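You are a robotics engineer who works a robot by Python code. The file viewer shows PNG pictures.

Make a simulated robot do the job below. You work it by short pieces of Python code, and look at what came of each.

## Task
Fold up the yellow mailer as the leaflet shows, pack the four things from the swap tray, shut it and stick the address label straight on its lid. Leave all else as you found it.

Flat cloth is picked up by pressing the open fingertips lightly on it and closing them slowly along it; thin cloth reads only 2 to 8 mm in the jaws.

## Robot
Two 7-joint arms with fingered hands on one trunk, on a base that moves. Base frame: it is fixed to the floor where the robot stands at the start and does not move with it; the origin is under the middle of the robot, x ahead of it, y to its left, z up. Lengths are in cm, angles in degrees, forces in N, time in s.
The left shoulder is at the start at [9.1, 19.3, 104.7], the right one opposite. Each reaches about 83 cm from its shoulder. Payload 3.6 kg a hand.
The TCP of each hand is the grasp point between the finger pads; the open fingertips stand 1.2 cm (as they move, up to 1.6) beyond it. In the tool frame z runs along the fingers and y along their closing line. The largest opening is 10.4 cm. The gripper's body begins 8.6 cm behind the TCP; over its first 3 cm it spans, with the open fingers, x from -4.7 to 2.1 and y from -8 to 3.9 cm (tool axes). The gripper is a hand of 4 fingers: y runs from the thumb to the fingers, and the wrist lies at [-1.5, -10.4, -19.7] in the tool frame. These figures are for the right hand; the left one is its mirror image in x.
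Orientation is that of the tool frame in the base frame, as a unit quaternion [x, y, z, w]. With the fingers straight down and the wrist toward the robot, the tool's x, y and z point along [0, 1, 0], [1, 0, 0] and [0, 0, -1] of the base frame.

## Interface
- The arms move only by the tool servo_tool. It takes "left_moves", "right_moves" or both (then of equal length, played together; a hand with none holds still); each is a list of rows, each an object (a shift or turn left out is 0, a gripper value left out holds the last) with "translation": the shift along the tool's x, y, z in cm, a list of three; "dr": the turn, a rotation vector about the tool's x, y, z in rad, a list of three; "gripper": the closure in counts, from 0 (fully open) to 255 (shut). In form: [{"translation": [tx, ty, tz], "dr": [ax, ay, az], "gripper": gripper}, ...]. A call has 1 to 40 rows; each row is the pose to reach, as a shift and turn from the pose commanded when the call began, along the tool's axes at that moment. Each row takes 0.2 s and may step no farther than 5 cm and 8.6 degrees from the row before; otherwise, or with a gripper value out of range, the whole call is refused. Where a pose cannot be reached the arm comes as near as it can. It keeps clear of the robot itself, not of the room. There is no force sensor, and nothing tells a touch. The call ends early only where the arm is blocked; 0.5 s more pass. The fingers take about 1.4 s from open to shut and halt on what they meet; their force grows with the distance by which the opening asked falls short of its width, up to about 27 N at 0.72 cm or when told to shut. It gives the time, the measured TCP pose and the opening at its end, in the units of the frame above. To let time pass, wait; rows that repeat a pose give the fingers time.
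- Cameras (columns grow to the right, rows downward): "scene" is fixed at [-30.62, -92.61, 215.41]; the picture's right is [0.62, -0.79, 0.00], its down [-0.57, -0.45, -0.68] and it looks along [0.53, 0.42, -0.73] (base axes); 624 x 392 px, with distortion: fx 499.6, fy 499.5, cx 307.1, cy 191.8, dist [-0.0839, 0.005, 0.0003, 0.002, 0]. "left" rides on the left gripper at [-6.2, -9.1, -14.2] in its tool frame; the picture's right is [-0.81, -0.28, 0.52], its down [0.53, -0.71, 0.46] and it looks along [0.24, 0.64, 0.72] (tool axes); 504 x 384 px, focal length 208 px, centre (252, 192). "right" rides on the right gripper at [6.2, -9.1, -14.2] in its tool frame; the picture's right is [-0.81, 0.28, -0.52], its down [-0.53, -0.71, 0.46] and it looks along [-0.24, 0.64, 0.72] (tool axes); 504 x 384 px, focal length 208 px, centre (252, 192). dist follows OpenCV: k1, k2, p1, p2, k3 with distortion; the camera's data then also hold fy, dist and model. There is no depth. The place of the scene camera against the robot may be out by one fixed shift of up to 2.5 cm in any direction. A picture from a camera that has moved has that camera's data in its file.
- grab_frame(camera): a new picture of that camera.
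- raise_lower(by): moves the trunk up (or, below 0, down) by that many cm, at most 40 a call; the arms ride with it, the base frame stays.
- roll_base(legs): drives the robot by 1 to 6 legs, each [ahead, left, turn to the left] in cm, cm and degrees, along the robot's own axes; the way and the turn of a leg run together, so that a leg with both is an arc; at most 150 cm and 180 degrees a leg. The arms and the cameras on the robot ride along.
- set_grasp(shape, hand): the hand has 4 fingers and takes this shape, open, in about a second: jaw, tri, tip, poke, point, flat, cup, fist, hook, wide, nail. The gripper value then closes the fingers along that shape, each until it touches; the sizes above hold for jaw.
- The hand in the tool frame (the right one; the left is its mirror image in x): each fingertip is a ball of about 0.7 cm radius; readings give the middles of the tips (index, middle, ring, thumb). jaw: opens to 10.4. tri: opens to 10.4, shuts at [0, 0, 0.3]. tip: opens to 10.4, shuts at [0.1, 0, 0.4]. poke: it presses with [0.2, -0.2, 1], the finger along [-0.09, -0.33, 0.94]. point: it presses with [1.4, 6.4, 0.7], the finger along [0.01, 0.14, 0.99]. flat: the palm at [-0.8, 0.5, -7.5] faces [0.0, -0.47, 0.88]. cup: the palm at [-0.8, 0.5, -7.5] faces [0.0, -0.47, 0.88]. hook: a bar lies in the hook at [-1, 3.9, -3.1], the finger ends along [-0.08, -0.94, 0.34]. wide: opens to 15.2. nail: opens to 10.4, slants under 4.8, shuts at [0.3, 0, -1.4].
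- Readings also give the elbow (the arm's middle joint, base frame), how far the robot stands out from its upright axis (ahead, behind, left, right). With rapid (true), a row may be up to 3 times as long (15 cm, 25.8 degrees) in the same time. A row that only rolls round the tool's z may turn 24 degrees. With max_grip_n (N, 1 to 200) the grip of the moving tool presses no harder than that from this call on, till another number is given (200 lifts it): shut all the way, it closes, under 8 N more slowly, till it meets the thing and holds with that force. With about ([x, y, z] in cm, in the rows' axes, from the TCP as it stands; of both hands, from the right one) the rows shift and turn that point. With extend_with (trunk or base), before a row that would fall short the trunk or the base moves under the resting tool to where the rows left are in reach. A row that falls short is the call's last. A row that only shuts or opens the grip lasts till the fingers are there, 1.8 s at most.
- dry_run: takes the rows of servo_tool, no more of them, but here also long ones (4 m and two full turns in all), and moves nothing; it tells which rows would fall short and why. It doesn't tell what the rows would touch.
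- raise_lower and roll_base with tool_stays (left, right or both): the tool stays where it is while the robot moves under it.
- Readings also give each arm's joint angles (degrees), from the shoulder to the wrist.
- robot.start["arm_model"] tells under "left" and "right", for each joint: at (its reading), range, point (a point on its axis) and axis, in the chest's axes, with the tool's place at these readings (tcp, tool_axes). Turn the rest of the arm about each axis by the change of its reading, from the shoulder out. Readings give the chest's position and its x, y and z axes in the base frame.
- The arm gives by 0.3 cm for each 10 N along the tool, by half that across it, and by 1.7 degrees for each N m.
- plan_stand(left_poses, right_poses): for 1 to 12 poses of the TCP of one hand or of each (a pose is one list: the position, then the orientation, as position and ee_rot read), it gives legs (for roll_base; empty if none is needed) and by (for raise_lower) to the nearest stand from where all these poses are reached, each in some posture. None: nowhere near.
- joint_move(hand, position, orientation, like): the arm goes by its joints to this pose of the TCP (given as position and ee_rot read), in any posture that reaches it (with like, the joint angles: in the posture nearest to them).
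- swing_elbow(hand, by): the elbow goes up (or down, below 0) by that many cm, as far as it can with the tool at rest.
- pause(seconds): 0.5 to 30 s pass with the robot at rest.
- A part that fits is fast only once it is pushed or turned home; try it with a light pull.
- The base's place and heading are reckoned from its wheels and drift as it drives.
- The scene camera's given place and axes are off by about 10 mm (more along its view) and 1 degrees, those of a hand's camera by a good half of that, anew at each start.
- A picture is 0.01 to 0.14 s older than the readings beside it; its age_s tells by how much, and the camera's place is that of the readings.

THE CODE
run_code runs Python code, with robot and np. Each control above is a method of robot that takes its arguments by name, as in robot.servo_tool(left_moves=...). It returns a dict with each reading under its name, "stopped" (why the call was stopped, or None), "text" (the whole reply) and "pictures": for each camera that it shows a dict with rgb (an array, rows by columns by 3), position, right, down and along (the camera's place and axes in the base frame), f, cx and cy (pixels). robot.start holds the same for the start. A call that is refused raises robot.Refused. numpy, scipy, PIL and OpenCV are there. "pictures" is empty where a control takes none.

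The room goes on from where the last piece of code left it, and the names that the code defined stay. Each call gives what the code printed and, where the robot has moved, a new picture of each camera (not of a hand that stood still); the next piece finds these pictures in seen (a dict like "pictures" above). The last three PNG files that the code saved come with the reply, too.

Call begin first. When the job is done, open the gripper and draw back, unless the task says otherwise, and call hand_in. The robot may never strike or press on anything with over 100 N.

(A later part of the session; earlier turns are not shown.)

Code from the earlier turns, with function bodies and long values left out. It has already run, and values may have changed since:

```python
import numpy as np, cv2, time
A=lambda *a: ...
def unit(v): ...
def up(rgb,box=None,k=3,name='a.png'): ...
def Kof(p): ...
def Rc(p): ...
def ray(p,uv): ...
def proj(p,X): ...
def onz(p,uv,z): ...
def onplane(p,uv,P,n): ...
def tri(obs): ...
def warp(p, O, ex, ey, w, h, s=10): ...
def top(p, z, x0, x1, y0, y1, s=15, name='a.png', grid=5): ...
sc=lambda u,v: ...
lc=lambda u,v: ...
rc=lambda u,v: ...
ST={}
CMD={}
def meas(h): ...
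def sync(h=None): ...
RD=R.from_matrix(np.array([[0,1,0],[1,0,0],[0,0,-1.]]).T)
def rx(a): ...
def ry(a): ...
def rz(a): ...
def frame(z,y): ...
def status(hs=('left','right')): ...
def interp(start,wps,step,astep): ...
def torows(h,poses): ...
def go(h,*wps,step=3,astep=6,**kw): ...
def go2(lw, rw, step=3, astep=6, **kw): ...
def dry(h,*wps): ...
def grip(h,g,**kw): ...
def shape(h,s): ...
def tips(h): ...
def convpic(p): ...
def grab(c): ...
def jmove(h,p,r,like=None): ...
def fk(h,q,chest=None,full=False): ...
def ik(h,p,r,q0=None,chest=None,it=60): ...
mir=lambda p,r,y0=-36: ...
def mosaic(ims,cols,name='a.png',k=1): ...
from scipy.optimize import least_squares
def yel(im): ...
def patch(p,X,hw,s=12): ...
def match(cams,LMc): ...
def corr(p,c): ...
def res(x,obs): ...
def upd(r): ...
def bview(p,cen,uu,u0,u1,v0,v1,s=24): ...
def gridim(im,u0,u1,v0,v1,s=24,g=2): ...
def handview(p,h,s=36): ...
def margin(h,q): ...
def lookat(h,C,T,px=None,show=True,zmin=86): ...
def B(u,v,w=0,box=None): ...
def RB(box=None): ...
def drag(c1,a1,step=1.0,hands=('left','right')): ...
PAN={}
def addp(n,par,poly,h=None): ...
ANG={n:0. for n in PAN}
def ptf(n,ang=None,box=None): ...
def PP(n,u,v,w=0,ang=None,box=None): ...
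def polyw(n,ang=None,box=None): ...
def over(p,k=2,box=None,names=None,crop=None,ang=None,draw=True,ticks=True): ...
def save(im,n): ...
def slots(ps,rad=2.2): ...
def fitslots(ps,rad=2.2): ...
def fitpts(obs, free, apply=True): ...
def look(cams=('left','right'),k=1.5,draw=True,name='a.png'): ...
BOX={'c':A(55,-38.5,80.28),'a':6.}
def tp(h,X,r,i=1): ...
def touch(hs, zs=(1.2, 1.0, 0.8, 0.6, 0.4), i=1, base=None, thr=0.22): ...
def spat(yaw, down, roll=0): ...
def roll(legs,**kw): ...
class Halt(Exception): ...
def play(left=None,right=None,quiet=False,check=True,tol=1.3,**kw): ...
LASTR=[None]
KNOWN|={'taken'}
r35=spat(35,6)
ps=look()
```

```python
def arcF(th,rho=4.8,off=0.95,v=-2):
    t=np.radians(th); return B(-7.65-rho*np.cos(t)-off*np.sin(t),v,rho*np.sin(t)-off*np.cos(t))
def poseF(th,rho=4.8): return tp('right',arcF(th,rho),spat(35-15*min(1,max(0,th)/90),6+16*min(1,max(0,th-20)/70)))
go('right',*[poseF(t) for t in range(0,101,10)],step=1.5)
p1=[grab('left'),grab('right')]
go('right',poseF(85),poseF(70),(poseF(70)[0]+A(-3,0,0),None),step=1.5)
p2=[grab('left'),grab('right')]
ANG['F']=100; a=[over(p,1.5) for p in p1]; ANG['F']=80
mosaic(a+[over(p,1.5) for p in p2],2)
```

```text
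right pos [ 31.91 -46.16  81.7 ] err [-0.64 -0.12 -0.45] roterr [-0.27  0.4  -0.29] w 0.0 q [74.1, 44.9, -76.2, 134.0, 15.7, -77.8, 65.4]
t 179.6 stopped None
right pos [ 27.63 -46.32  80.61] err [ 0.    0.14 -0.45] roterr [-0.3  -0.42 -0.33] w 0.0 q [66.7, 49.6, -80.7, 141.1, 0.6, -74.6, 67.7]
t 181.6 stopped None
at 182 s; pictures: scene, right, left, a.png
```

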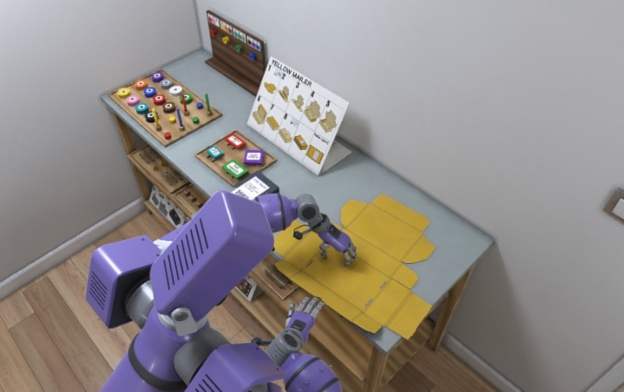

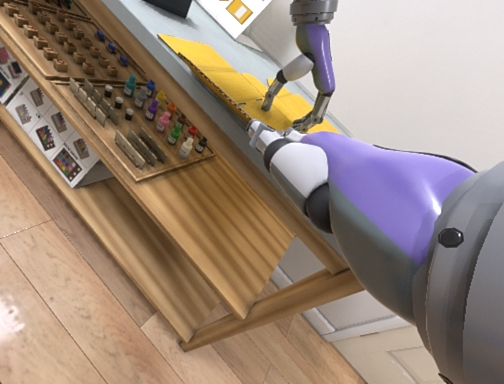

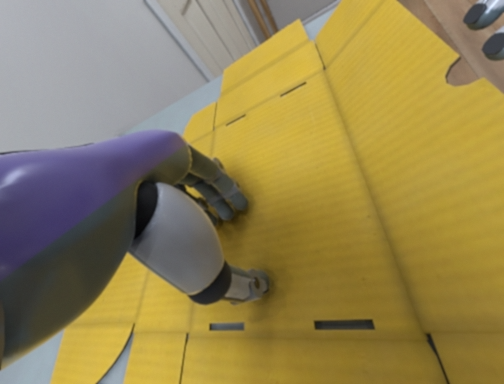

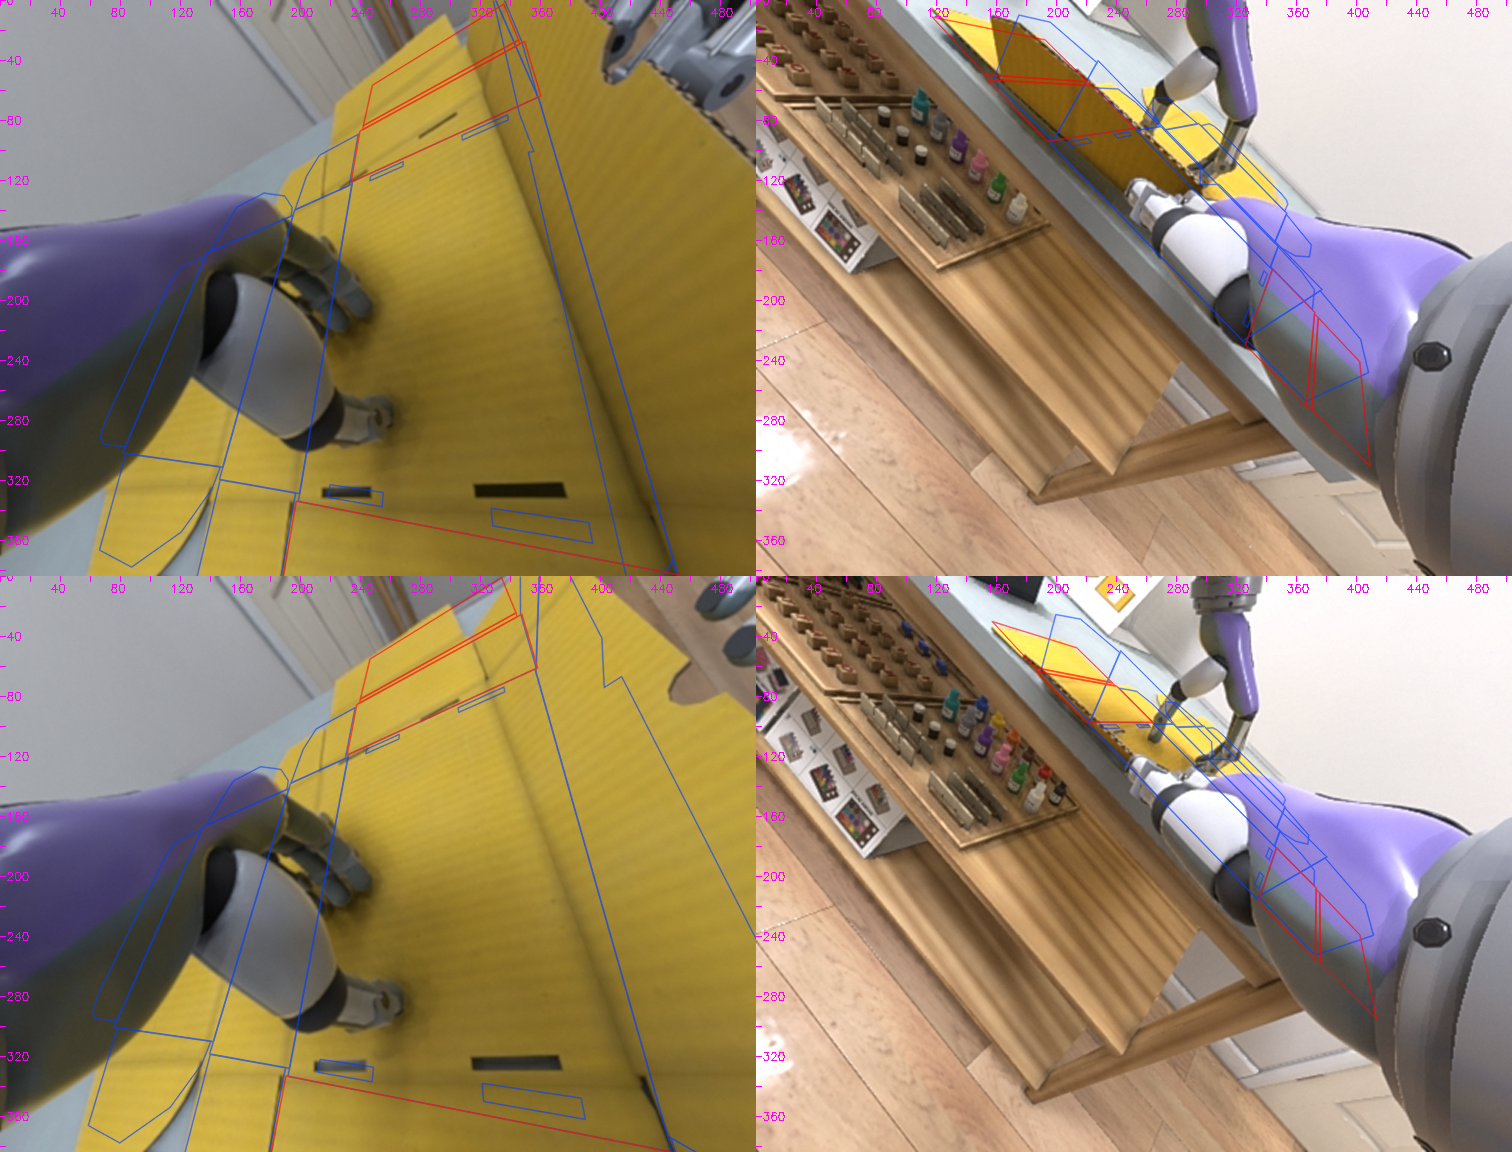

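```python
sl=lambda p,pts:[(p,px,'base',u,v) for px,(u,v) in zip(pts,((4.05,11.38),(-4.05,11.38),(-4.05,-11.38),(4.05,-11.38))) if px]
fitpts(sl(p1[0],[(231,328),(347,327),(292,83),(235,119)])+[(p1[0],(403,52),'F',-14.0,0),(p1[1],(159,12),'FtL',-13.2,19)],['x','y','a','p','z','F'],apply=False)
fitpts(sl(p2[0],[(227,327),(344,325),(293,89),(235,121)])+[(p2[0],(446,77),'F',-14.0,0)],['x','y','a','F'])
print(tips('left'),meas('left')[0]-CMD['left'][0])
mosaic([over(p,1.5) for p in p2],2); save(over(grab('scene'),4,crop=(250,170,470,350)),'b.png')
```

```text
{'x': np.float64(52.0), 'y': np.float64(-42.0), 'a': np.float64(7.1), 'p': np.float64(2.0), 'z': np.float64(81.0), 'F': np.float64(59.8)} res [-1.5 -0.4  0.2 -1.8  1.1  2.4  0.8  0.4 -0.4  0.  -2.1 -1.9]
{'x': np.float64(52.1), 'y': np.float64(-42.0), 'a': np.float64(7.3), 'F': np.float64(32.1)} res [-0.7  0.5 -0.8 -0.3 -0.9  0.8 -0.5  0.1  1.1 -1.3]
[[ 54.36 -40.    81.  ]
 [ 55.8  -39.    80.97]
 [ 57.23 -38.23  81.49]
 [ 51.76 -33.01  81.06]] [-0.02  0.1   0.25]
at 182 s; pictures: a.png, b.png
```

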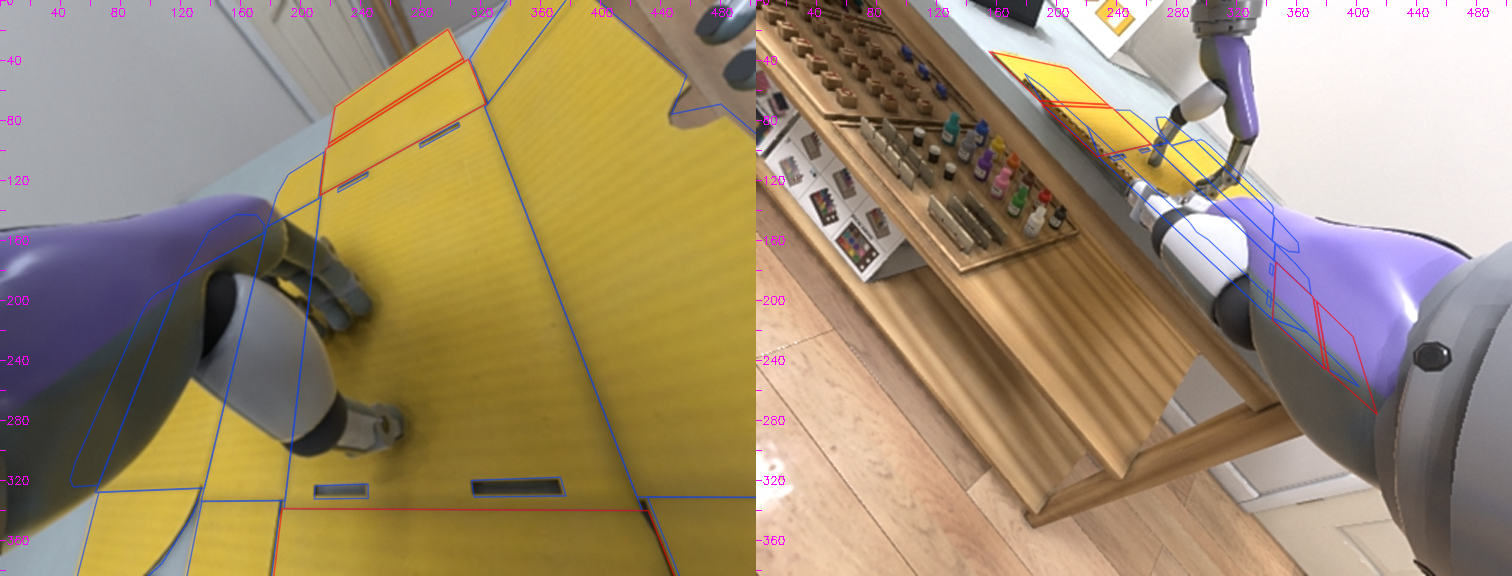

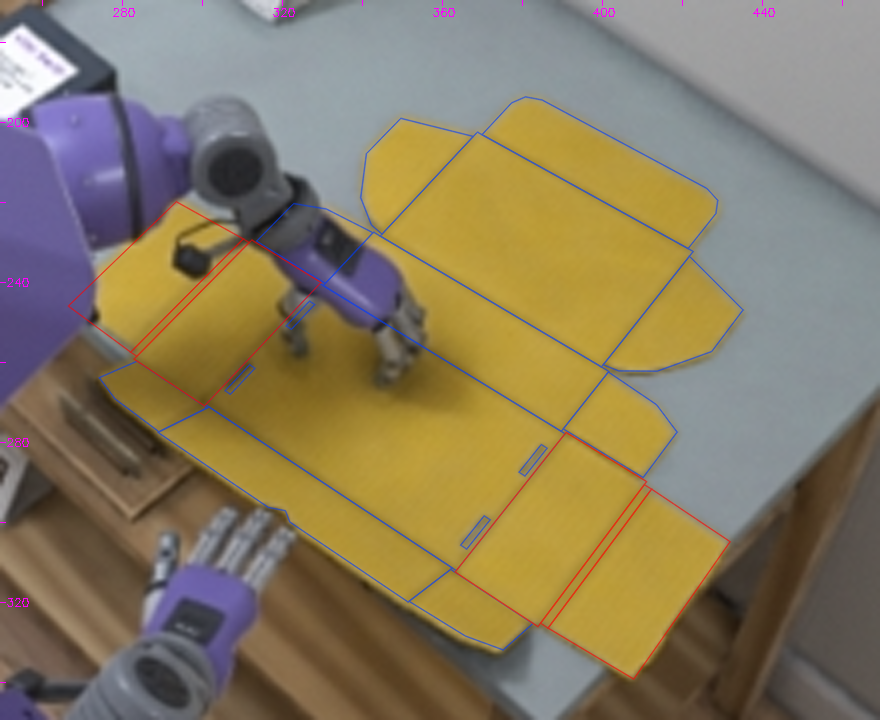

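```python
go('left',(CMD['left'][0]+A(0,0,5),None),(None,None,0),quiet=True)
roll([[3,0,0]])
ps=[grab('left')]; fitslots(ps)
rl=RB()*rz(-84)*RD
go('left',(B(-2,0,5),rl,0),(B(-2,0,1.7),rl),step=2)
touch(('left',),thr=0.2)
go('left',(CMD['left'][0]-A(0,0,0.35),None)); print(tips('left'))
def poseF(th,rho=6.0,v=-1.0): return tp('right',arcF(th,rho,v=v),RB()*spat(22,12+14*min(1,max(0,th-20)/70)))
print(tips('right'),arcF(25,6))
go('right',tp('right',arcF(25,6)+A(-3,0,0),poseF(25)[1]),poseF(25),step=1.5)
go('right',*[poseF(t) for t in range(30,106,5)],step=1.5)
ANG['F']=100
ps=look(); print(tips('right'),tips('left'))
```

```text
base [-11.59, -39.64, -6.7] None
few slots [((-4.05, 11.38), array([ 46.61, -31.12,  80.28]))]
left pos [ 50.03 -42.33  82.02] err [-0.07 -0.12  0.04] roterr [ 0.11  0.02 -0.  ] w 9.57 q [89.3, 20.4, -64.7, 73.8, 79.7, -62.9, -35.5]
t 191.2 stopped None
left touch: tips z [81.25 80.96 81.32 81.22] lag 0.23 arm err [ 0.02 -0.05  0.15]
left pos [ 49.98 -42.34  81.36] err [-0.12 -0.12  0.53] roterr [-0.75 -0.37 -0.12] w 9.5 q [88.2, 20.6, -64.4, 73.6, 79.7, -61.7, -36.6]
t 195.1 stopped None
[[ 50.71 -48.11  81.33]
 [ 52.41 -47.75  81.13]
 [ 54.06 -47.46  81.4 ]
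 [ 48.6  -36.47  81.2 ]]
[[ 38.42 -41.7   84.87]
 [ 40.34 -43.25  84.57]
 [ 40.25 -45.75  84.76]
 [ 33.39 -40.71  86.27]] [ 38.96 -45.66  81.95]
right pos [ 29.7  -48.54  77.38] err [-0.11  0.07  0.04] roterr [-0.1   0.33 -0.28] w 0.0 q [60.3, 58.0, -82.5, 137.4, -10.1, -56.4, 69.2]
t 197.3 stopped None
right pos [ 35.5  -47.94  84.15] err [-0.05  0.13  0.1 ] roterr [ 0.2  -0.   -0.06] w 0.0 q [83.0, 51.6, -76.6, 134.1, 32.2, -69.2, 54.9]
t 201.1 stopped None
[[ 43.19 -42.26  86.95]
 [ 45.2  -43.73  86.43]
 [ 45.69 -45.99  87.15]
 [ 38.33 -41.68  89.01]] [[ 51.05 -48.11  81.29]
 [ 52.78 -47.84  81.06]
 [ 54.4  -47.44  81.38]
 [ 48.85 -36.5   81.1 ]]
at 202 s; pictures: scene, right, left, a.png
```

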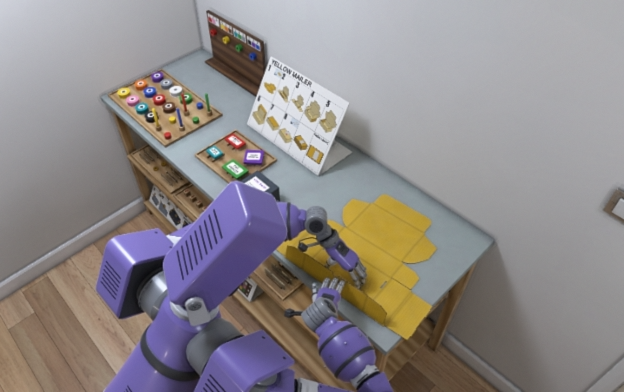

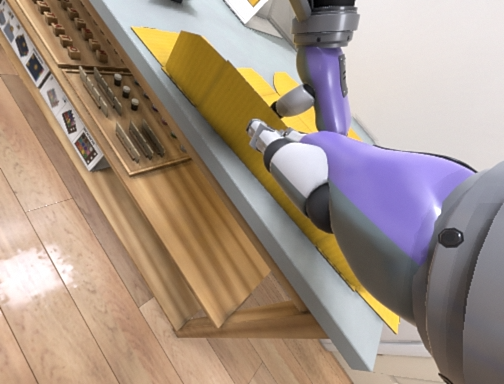

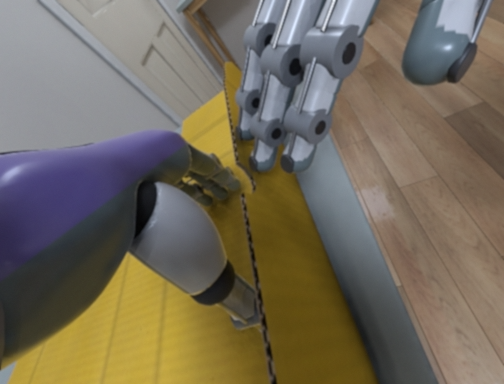

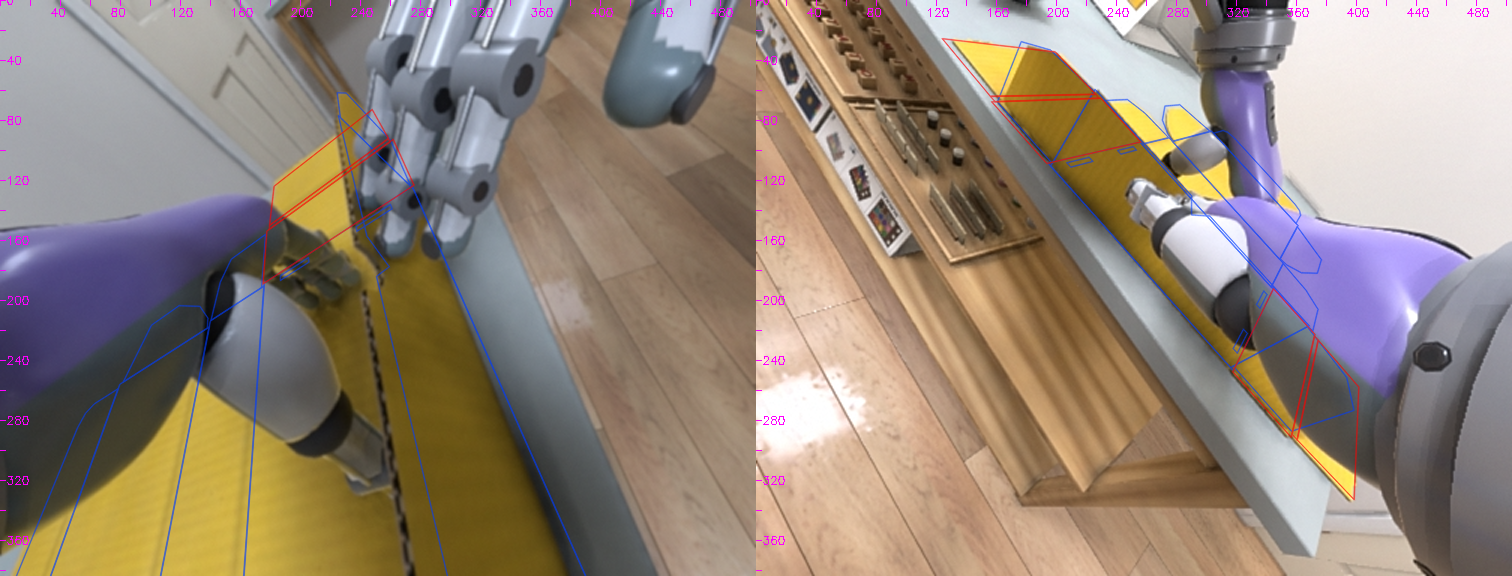

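```python
BOX['c']=BOX['c']+A(0.3,0,0)
pA=ps
fitpts([(pA[0],(272,383),'F',-14.95,9),(pA[0],(226,62),'FtR',-13.2,-19),(pA[1],(181,31),'FtL',-13.2,19),(pA[0],(255,187),'F',-14.0,0)][1:],['F'],apply=False)
go('right',poseF(90),poseF(75),poseF(60),(poseF(60)[0]+A(-2,0,0),None),step=1.5)
upd(robot.pause(seconds=1))
ANG['F']=70
ps=look()
```

```text
{'F': np.float64(102.3)} res [ 1.   2.8 -1.1 -2.6 -3.9 -4.9]
right pos [ 29.62 -48.55  81.57] err [-0.07 -0.06 -0.07] roterr [0.06 0.09 0.07] w 0.0 q [71.2, 57.4, -81.3, 143.8, 10.0, -66.9, 62.9]
t 206.3 stopped None
at 208 s; pictures: scene, right, a.png
```

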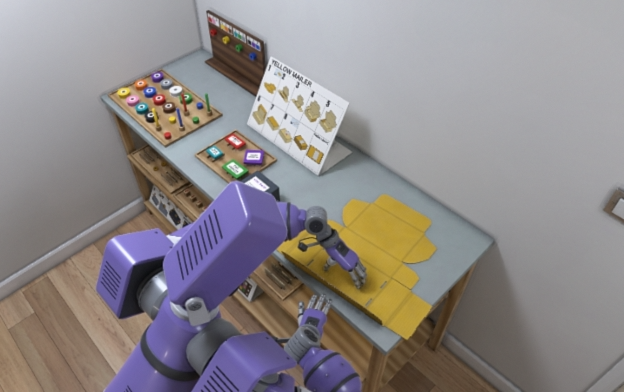

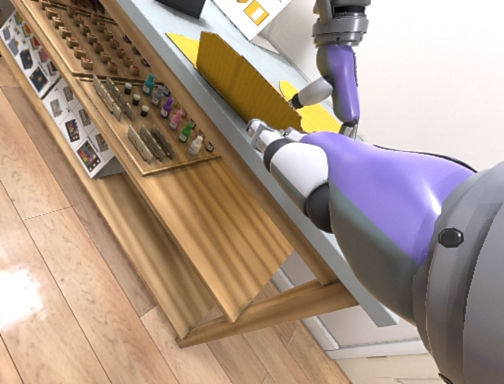

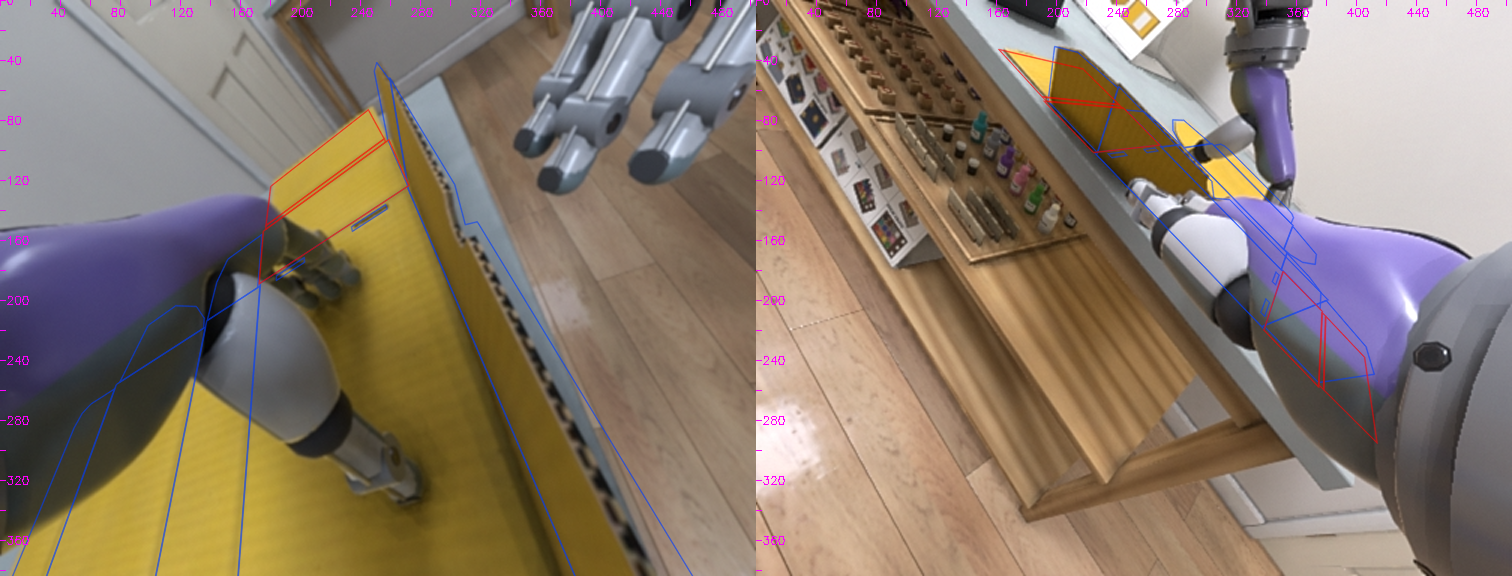

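```python
def hold(h,X,r,g=0,press=0.35,lift=4,thr=0.2):
    go(h,(A(X)+A(0,0,lift),r,g),(A(X)+A(0,0,1.7),r),step=2,quiet=True)
    touch((h,),thr=thr)
    go(h,(CMD[h][0]-A(0,0,press),None),quiet=True)
go('left',(CMD['left'][0]+A(0,0,2.5),None),quiet=True)
rl=RB()*rz(-80)*RD
hold('left',B(0.8,0,0),rl,lift=3.5,press=0.3)
go('right',*[poseF(t) for t in range(60,125,4)],step=1.5)
ANG['F']=122
pA=look(name='a.png')
go('right',poseF(110),poseF(95),poseF(80),poseF(70),step=1.5)
ANG['F']=90
pB=look(name='b.png')
```

```text
left touch: tips z [81.22 80.93 81.3  81.12] lag 0.21 arm err [-0.01 -0.01  0.12]
right pos [ 37.64 -47.76  83.67] err [-0.14  0.04  0.25] roterr [ 0.29 -0.57  0.19] w 0.0 q [84.6, 50.3, -77.2, 129.6, 33.4, -66.3, 53.0]
t 220.8 stopped None
right pos [ 32.41 -48.29  82.62] err [-0.13  0.18 -0.09] roterr [-0.02  0.05 -0.28] w 0.0 q [76.6, 55.1, -78.6, 140.4, 19.9, -67.9, 59.8]
t 224.4 stopped None
at 225 s; pictures: scene, right, left, a.png, b.png
```

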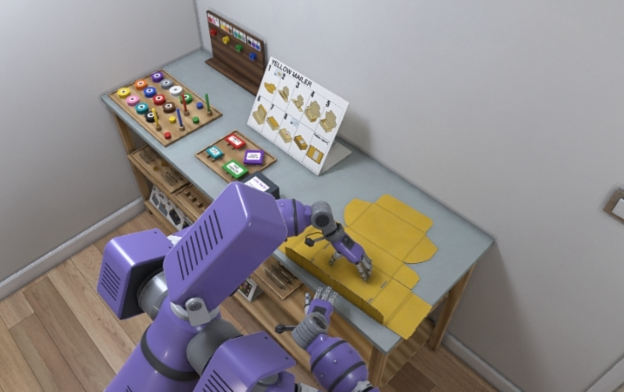

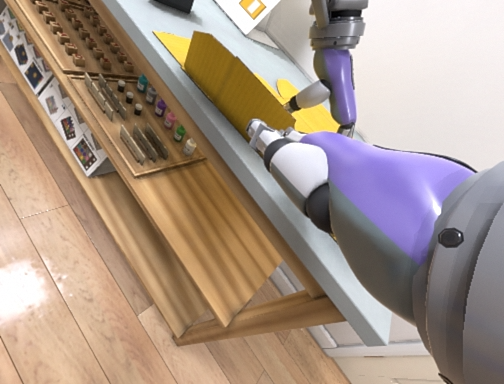

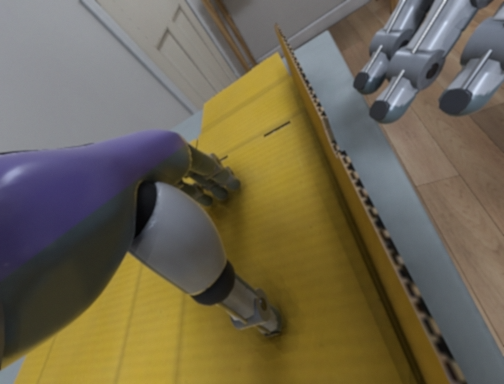

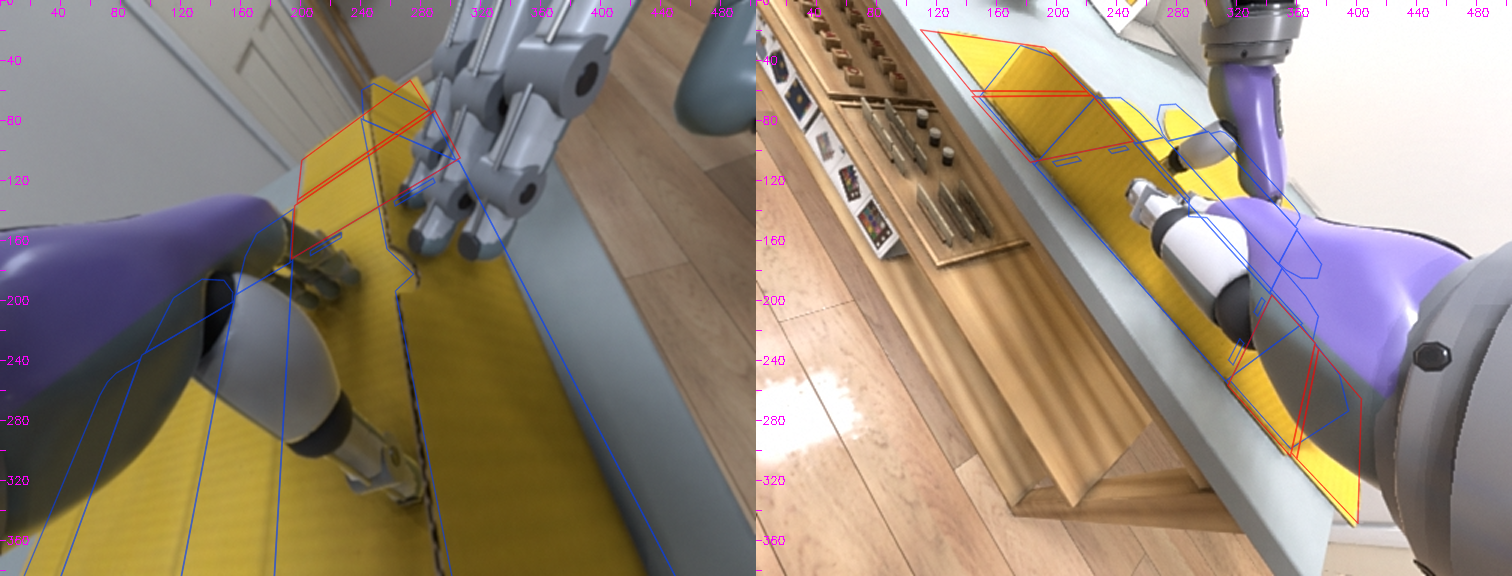

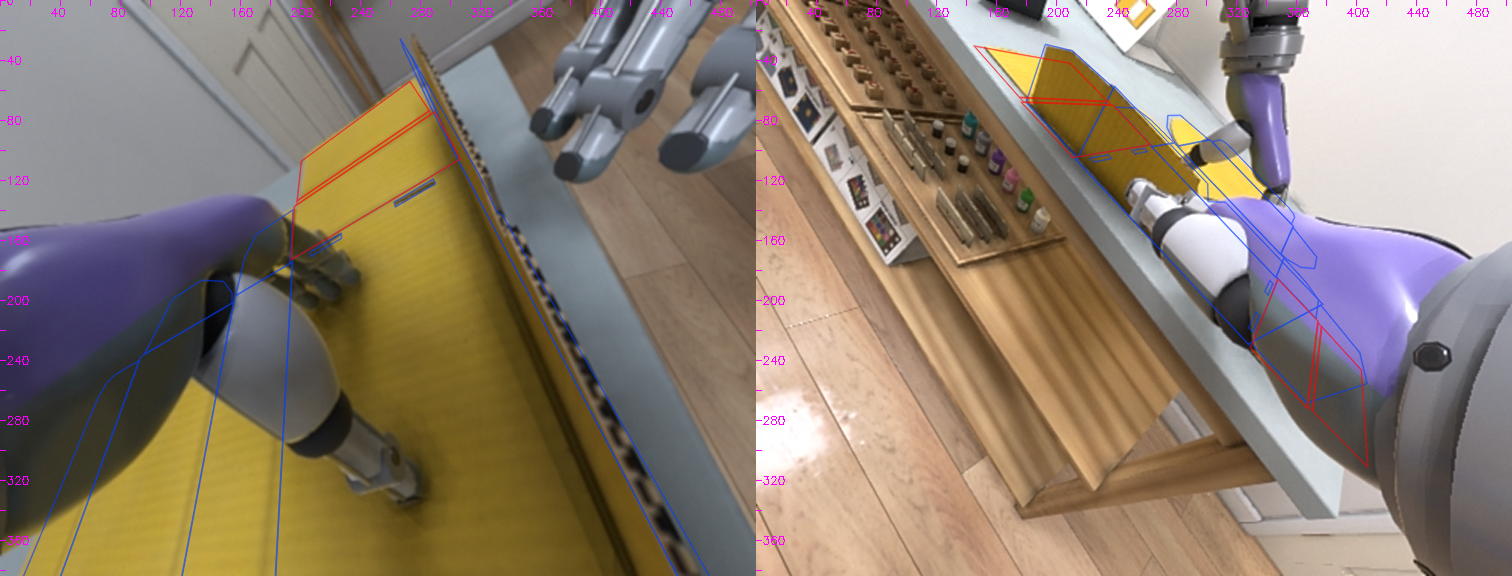

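```python
ANG['F']=89
go('right',tp('right',B(-12,-16,9),spat(25,25)),tp('right',B(-8,-24,20),spat(20,28)),quiet=True)
go('left',(CMD['left'][0]+A(0,0,12),None,130),(B(-7.75,4,14),RB()*RD),quiet=True)
ps=[grab('left'),grab('right')]; fitslots(ps); mosaic([over(p,1.5) for p in ps],2)
print(onz(robot.start['pictures']['right'],(20,335),10),onz(robot.start['pictures']['right'],(28,345),2))
```

```text
few slots [((4.05, -11.38), array([ 57.78, -52.88,  80.28]))]
[  9.52 -11.44  10.  ] [  7.02 -14.27   2.  ]
at 235 s; pictures: scene, right, left, a.png
```

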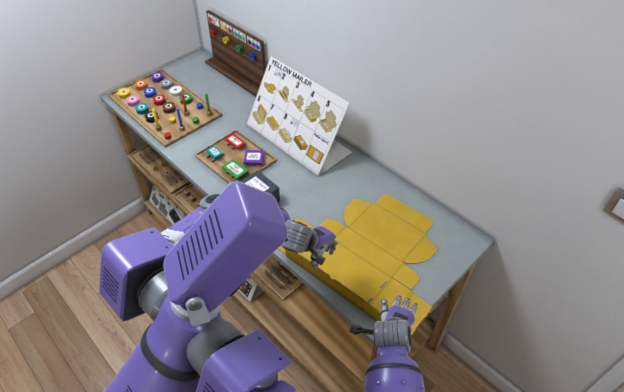

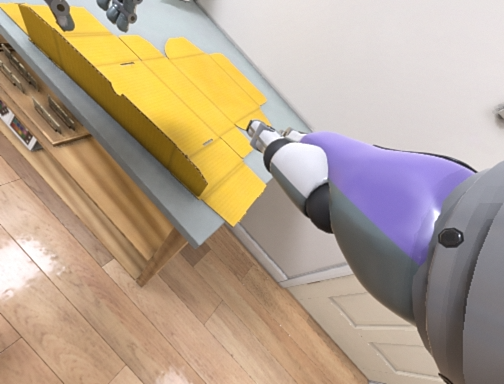

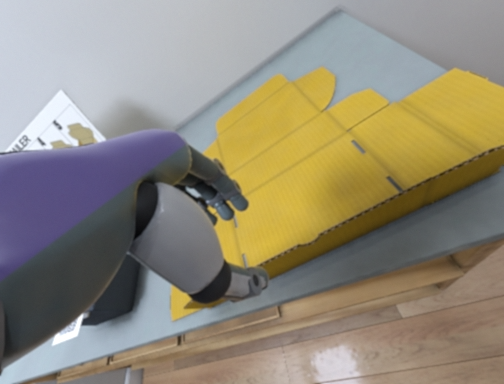

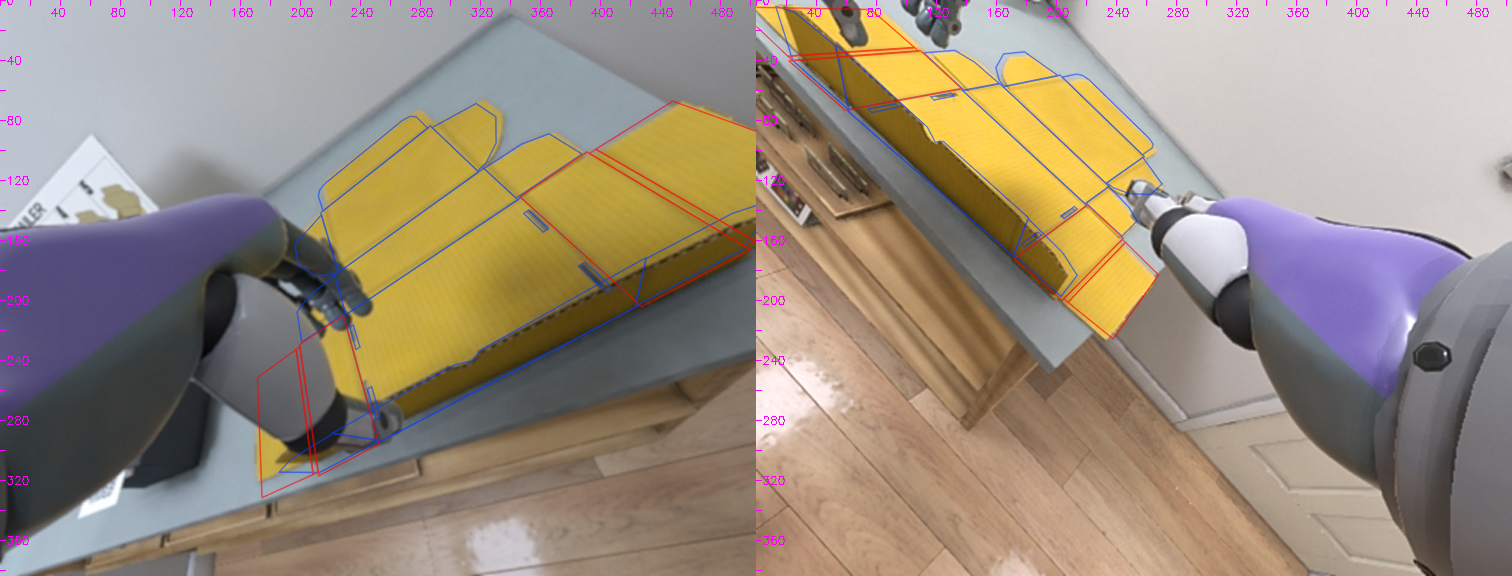

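```python
from scipy.ndimage import map_coordinates
def ymask(rgb):
    f=cv2.GaussianBlur(np.asarray(rgb,np.float32),(0,0),0.6)+1
    return (f[...,1]-f[...,2])/(f[...,0]+8)   # yellow ~0.5-0.65, table ~0, wood ~0.25
def silh(p,ang=None,box=None,k=2):
    H,W=p['rgb'].shape[:2]; m=np.zeros((H*k,W*k),np.uint8)
    for n in PAN:
        if n.startswith('slot'): continue
        Wd=polyw(n,ang,box); Wd=np.concatenate([a+np.linspace(0,1,6,endpoint=False)[:,None]*(b-a) for a,b in zip(Wd,np.roll(Wd,-1,0))])
        q=proj(p,Wd); q=q[np.isfinite(q).all(1)]
        if len(q)>2: cv2.fillPoly(m,[np.clip((q+0.5)*k-0.5,-20000,20000).round().astype(np.int32)],1)
    return cv2.morphologyEx(m,cv2.MORPH_CLOSE,np.ones((5,5),np.uint8))
def unpackx(free,x):
    b=dict(BOX); b['c']=BOX['c'].copy(); an=dict(ANG)
    for n,val in zip(free,x):
        if n in ('x','y','z'): b['c']['xyz'.index(n)]=val
        elif n in ('a','p','r'): b[n]=val
        else: an[n]=val
    return an,b
def autofit(ps,free,rads=(14,8,5,3),apply=True):
    x=A([BOX['c']['xyz'.index(n)] if n in ('x','y','z') else BOX.get(n,0) if n in('a','p','r') else ANG[n] for n in free]); x00=x.copy()
    Y=[ymask(p['rgb']) for p in ps]
    for rad in rads:
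        an,b=unpackx(free,x); O=[]
        for ip,(p,y) in enumerate(zip(ps,Y)):
            m=silh(p,an,b); H,W=y.shape; rr=rad*(0.5 if p['cam']=='scene' else 1)+1
            for n in PAN:
                if n.startswith('slot'): continue
                poly=PAN[n][1]; M,t=ptf(n,an,b)
                for a0,b0 in zip(poly,np.roll(poly,-1,0)):
                    L=np.linalg.norm(b0-a0); k=int(L/1.2)
                    if k<1: continue
                    loc=a0+((np.arange(k)+0.5)/k)[:,None]*(b0-a0)
                    q=proj(p,loc@M.T+t); q2=proj(p,(loc+(b0-a0)/L*0.1)@M.T+t)
                    for l,s,e in zip(loc,q,q2):
                        if not(np.isfinite(s).all() and np.isfinite(e).all() and rr+3<s[0]<W-rr-4 and rr+3<s[1]<H-rr-4): continue
                        d=unit(e-s); nn=A(-d[1],d[0])
                        i1=m[int((s[1]+2.5*nn[1])*2+1),int((s[0]+2.5*nn[0])*2+1)]; i2=m[int((s[1]-2.5*nn[1])*2+1),int((s[0]-2.5*nn[0])*2+1)]
                        if i1==i2: continue
                        if i1: nn=-nn
                        ts=np.arange(-rr,rr+0.01,0.5); pr=map_coordinates(y,[s[1]+ts*nn[1],s[0]+ts*nn[0]],order=1)
                        g=pr[:-4]-pr[4:]; g=g*(pr[:-4]>0.36); j=g.argmax()
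                        if g[j]<0.17 or j in(0,len(g)-1): continue
                        lo=max(0,j-2);w=np.clip(g[lo:j+3]-0.5*g[j],0,None); tt=(ts[2:-2][lo:j+3]*w).sum()/w.sum()
                        O.append((ip,n,l,s+tt*nn,nn))
        G={}
        for o in O: G.setdefault((o[0],o[1]),[]).append(o)
        G={k:[np.array([o[i] for o in v]) for i in (2,3,4)] for k,v in G.items()}
        def f(x):
            an,b=unpackx(free,x); r=[]
            for (ip,n),(l,s,nn) in G.items():
                M,t=ptf(n,an,b); r.append(((np.nan_to_num(proj(ps[ip],l@M.T+t))-s)*nn).sum(1))
            return np.r_[np.concatenate(r),(x-x00)*0.02]
        so=least_squares(f,x,loss='cauchy',f_scale=max(0.7,rad/5)); x=so.x
    cnt={}
    for o in O: cnt[o[1]]=cnt.get(o[1],0)+1
    print({n:round(float(v),2) for n,v in zip(free,x)},'n',len(O),'med',np.median(np.abs(so.fun)).round(2),{n:cnt.get(n,0) for n in free if n in PAN})
    if apply:
        an,b=unpackx(free,x); ANG.update(an); BOX.update(b)
def show(ps,k=1.5,name='a.png',draw=True):
    ims=[over(p,k,draw=draw) if p['cam']!='scene' else over(p,2*k,crop=SCROP,draw=draw) for p in ps]; mosaic(ims,2,name)
SCROP=(240,160,492,352)
ps.append(grab('scene'))
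autofit(ps[:2],['x','y','a','F','FtL','FtR']); show(ps)
```

```text
{'x': 52.62, 'y': -41.69, 'a': 4.76, 'F': 58.32, 'FtL': 2.19, 'FtR': -0.28} n 281 med 0.44 {'F': 49, 'FtL': 16, 'FtR': 20}
at 235 s; pictures: a.png
```

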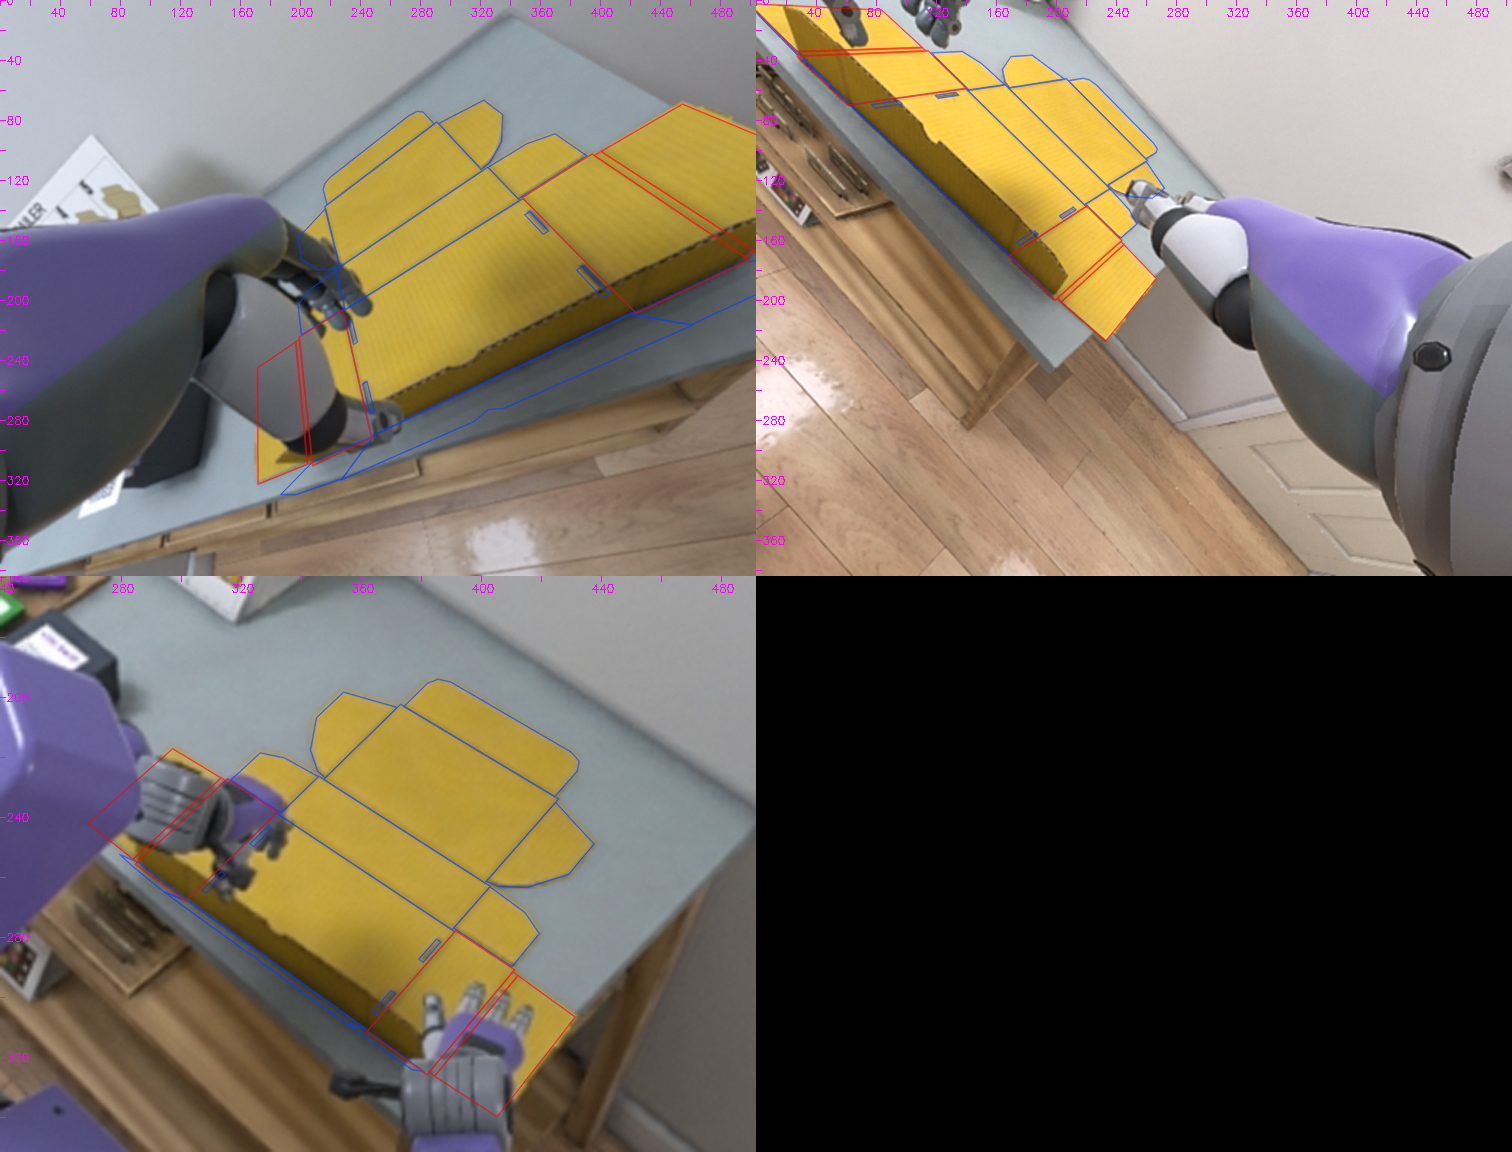

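```python
ANG.update(F=89,FtL=0,FtR=0)
autofit(ps[:2],['x','y','a'])
fitpts([(ps[1],(119,95),'F',-14,0),(ps[1],(207,182),'FtR',-13.2,-19)],['F'])
go('right',tp('right',B(-10,-34,24),spat(20,28)),quiet=True)
X=PP('F',-12.4,4.5,-0.13); print(X)
go('left',(X+A(0,0,6),RB()*RD,170),(X,None),step=2)
grip('left',255,max_grip_n=14); upd(robot.pause(seconds=0.5))
print(ST['left_gripper_width'],ST['left_fingertips'])
ps=look()
```

```text
{'x': 52.71, 'y': -41.66, 'a': 4.72} n 275 med 0.83 {}
{'F': np.float64(88.0)} res [-1.8 -4.1  1.5  0.4]
[ 44.42 -37.83  85.02]
left pos [ 44.43 -37.73  84.79] err [ 0.01  0.1  -0.23] roterr [0.16 0.02 0.05] w 3.58 q [89.0, 27.0, -74.1, 112.4, 28.1, -94.8, 78.3]
t 237.6 stopped None
left pos [ 44.41 -37.76  84.8 ] err [-0.01  0.07 -0.22] roterr [ 0.25 -0.06 -0.19] w 0.08 q [89.0, 27.0, -74.1, 112.4, 28.1, -94.8, 78.2]
t 239.7 stopped None
0.08 [[-0.57, 0.34, 0.33], [0.95, 0.34, 0.38], [2.77, 0.31, 0.15], [0.04, -1.03, 0.35]]
at 240 s; pictures: scene, right, left, a.png
```

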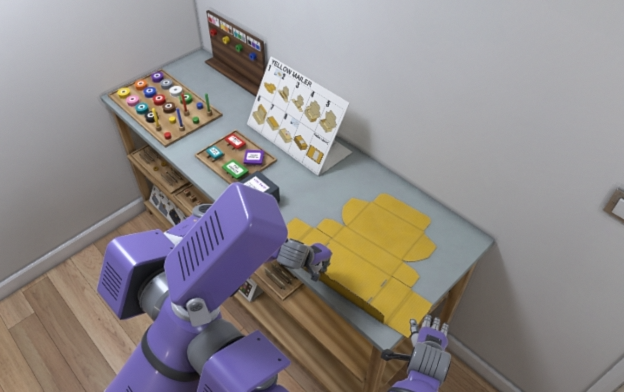

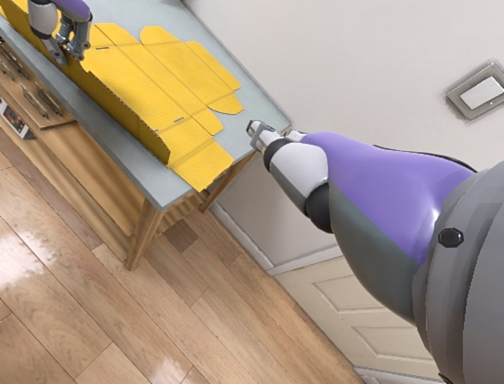

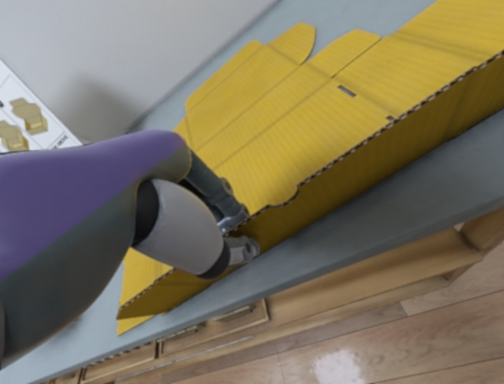

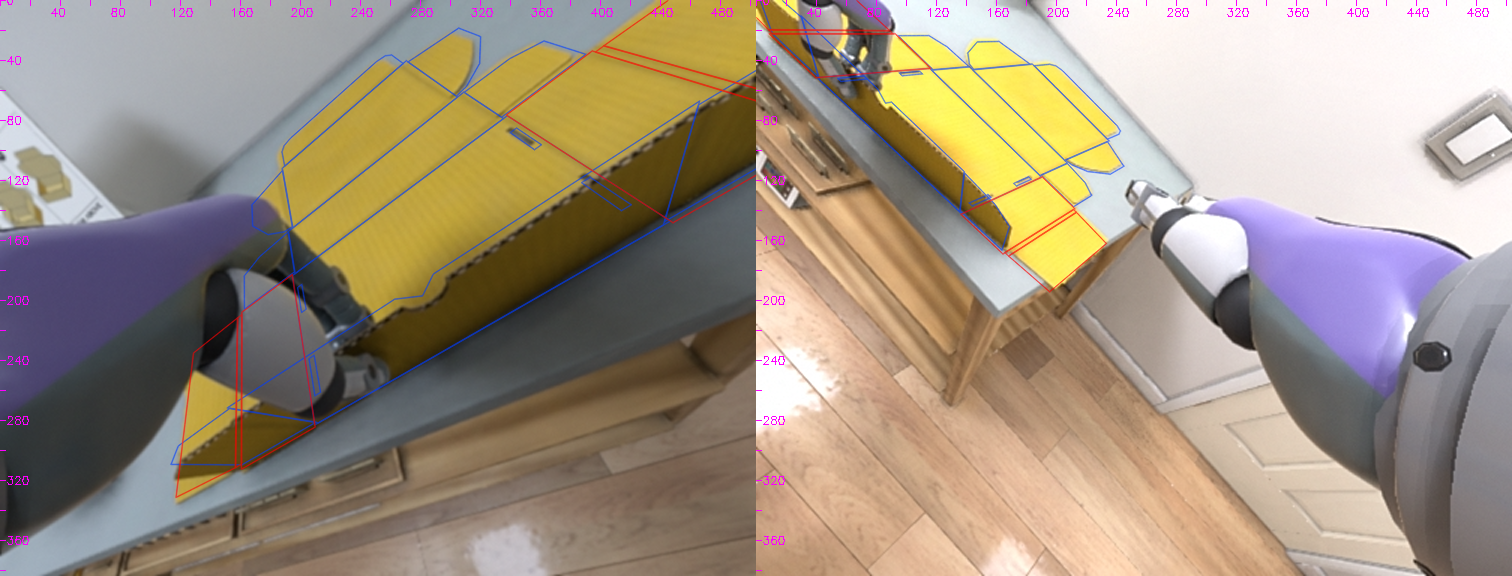

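```python
go('left',(CMD['left'][0]+A(0,0,0.15),None),quiet=True)
go('right',tp('right',A(48,-82,104),spat(30,28)),quiet=True)
drag((55,-44),-35,step=1.2,hands=('left',))
c=CMD['left']
r=upd(robot.roll_base(legs=[[7,-15,0]],tool_stays='left')); print(r['stopped'],ST['robot x, y, heading'],meas('left')[0]-c[0]); sync()
ps=look(('left','right','scene')); show(ps)
```

```text
left pos [ 51.01 -35.69  85.12] err [-0.06  0.07 -0.05] roterr [ 0.16 -0.04 -0.15] w 0.08 q [94.5, 35.0, -73.3, 96.1, 54.7, -59.6, 25.5]
t 244.4 stopped None
None [-6.61, -56.06, -6.5] [-0.13 -0.18 -0.06]
at 248 s; pictures: scene, right, left, a.png
```

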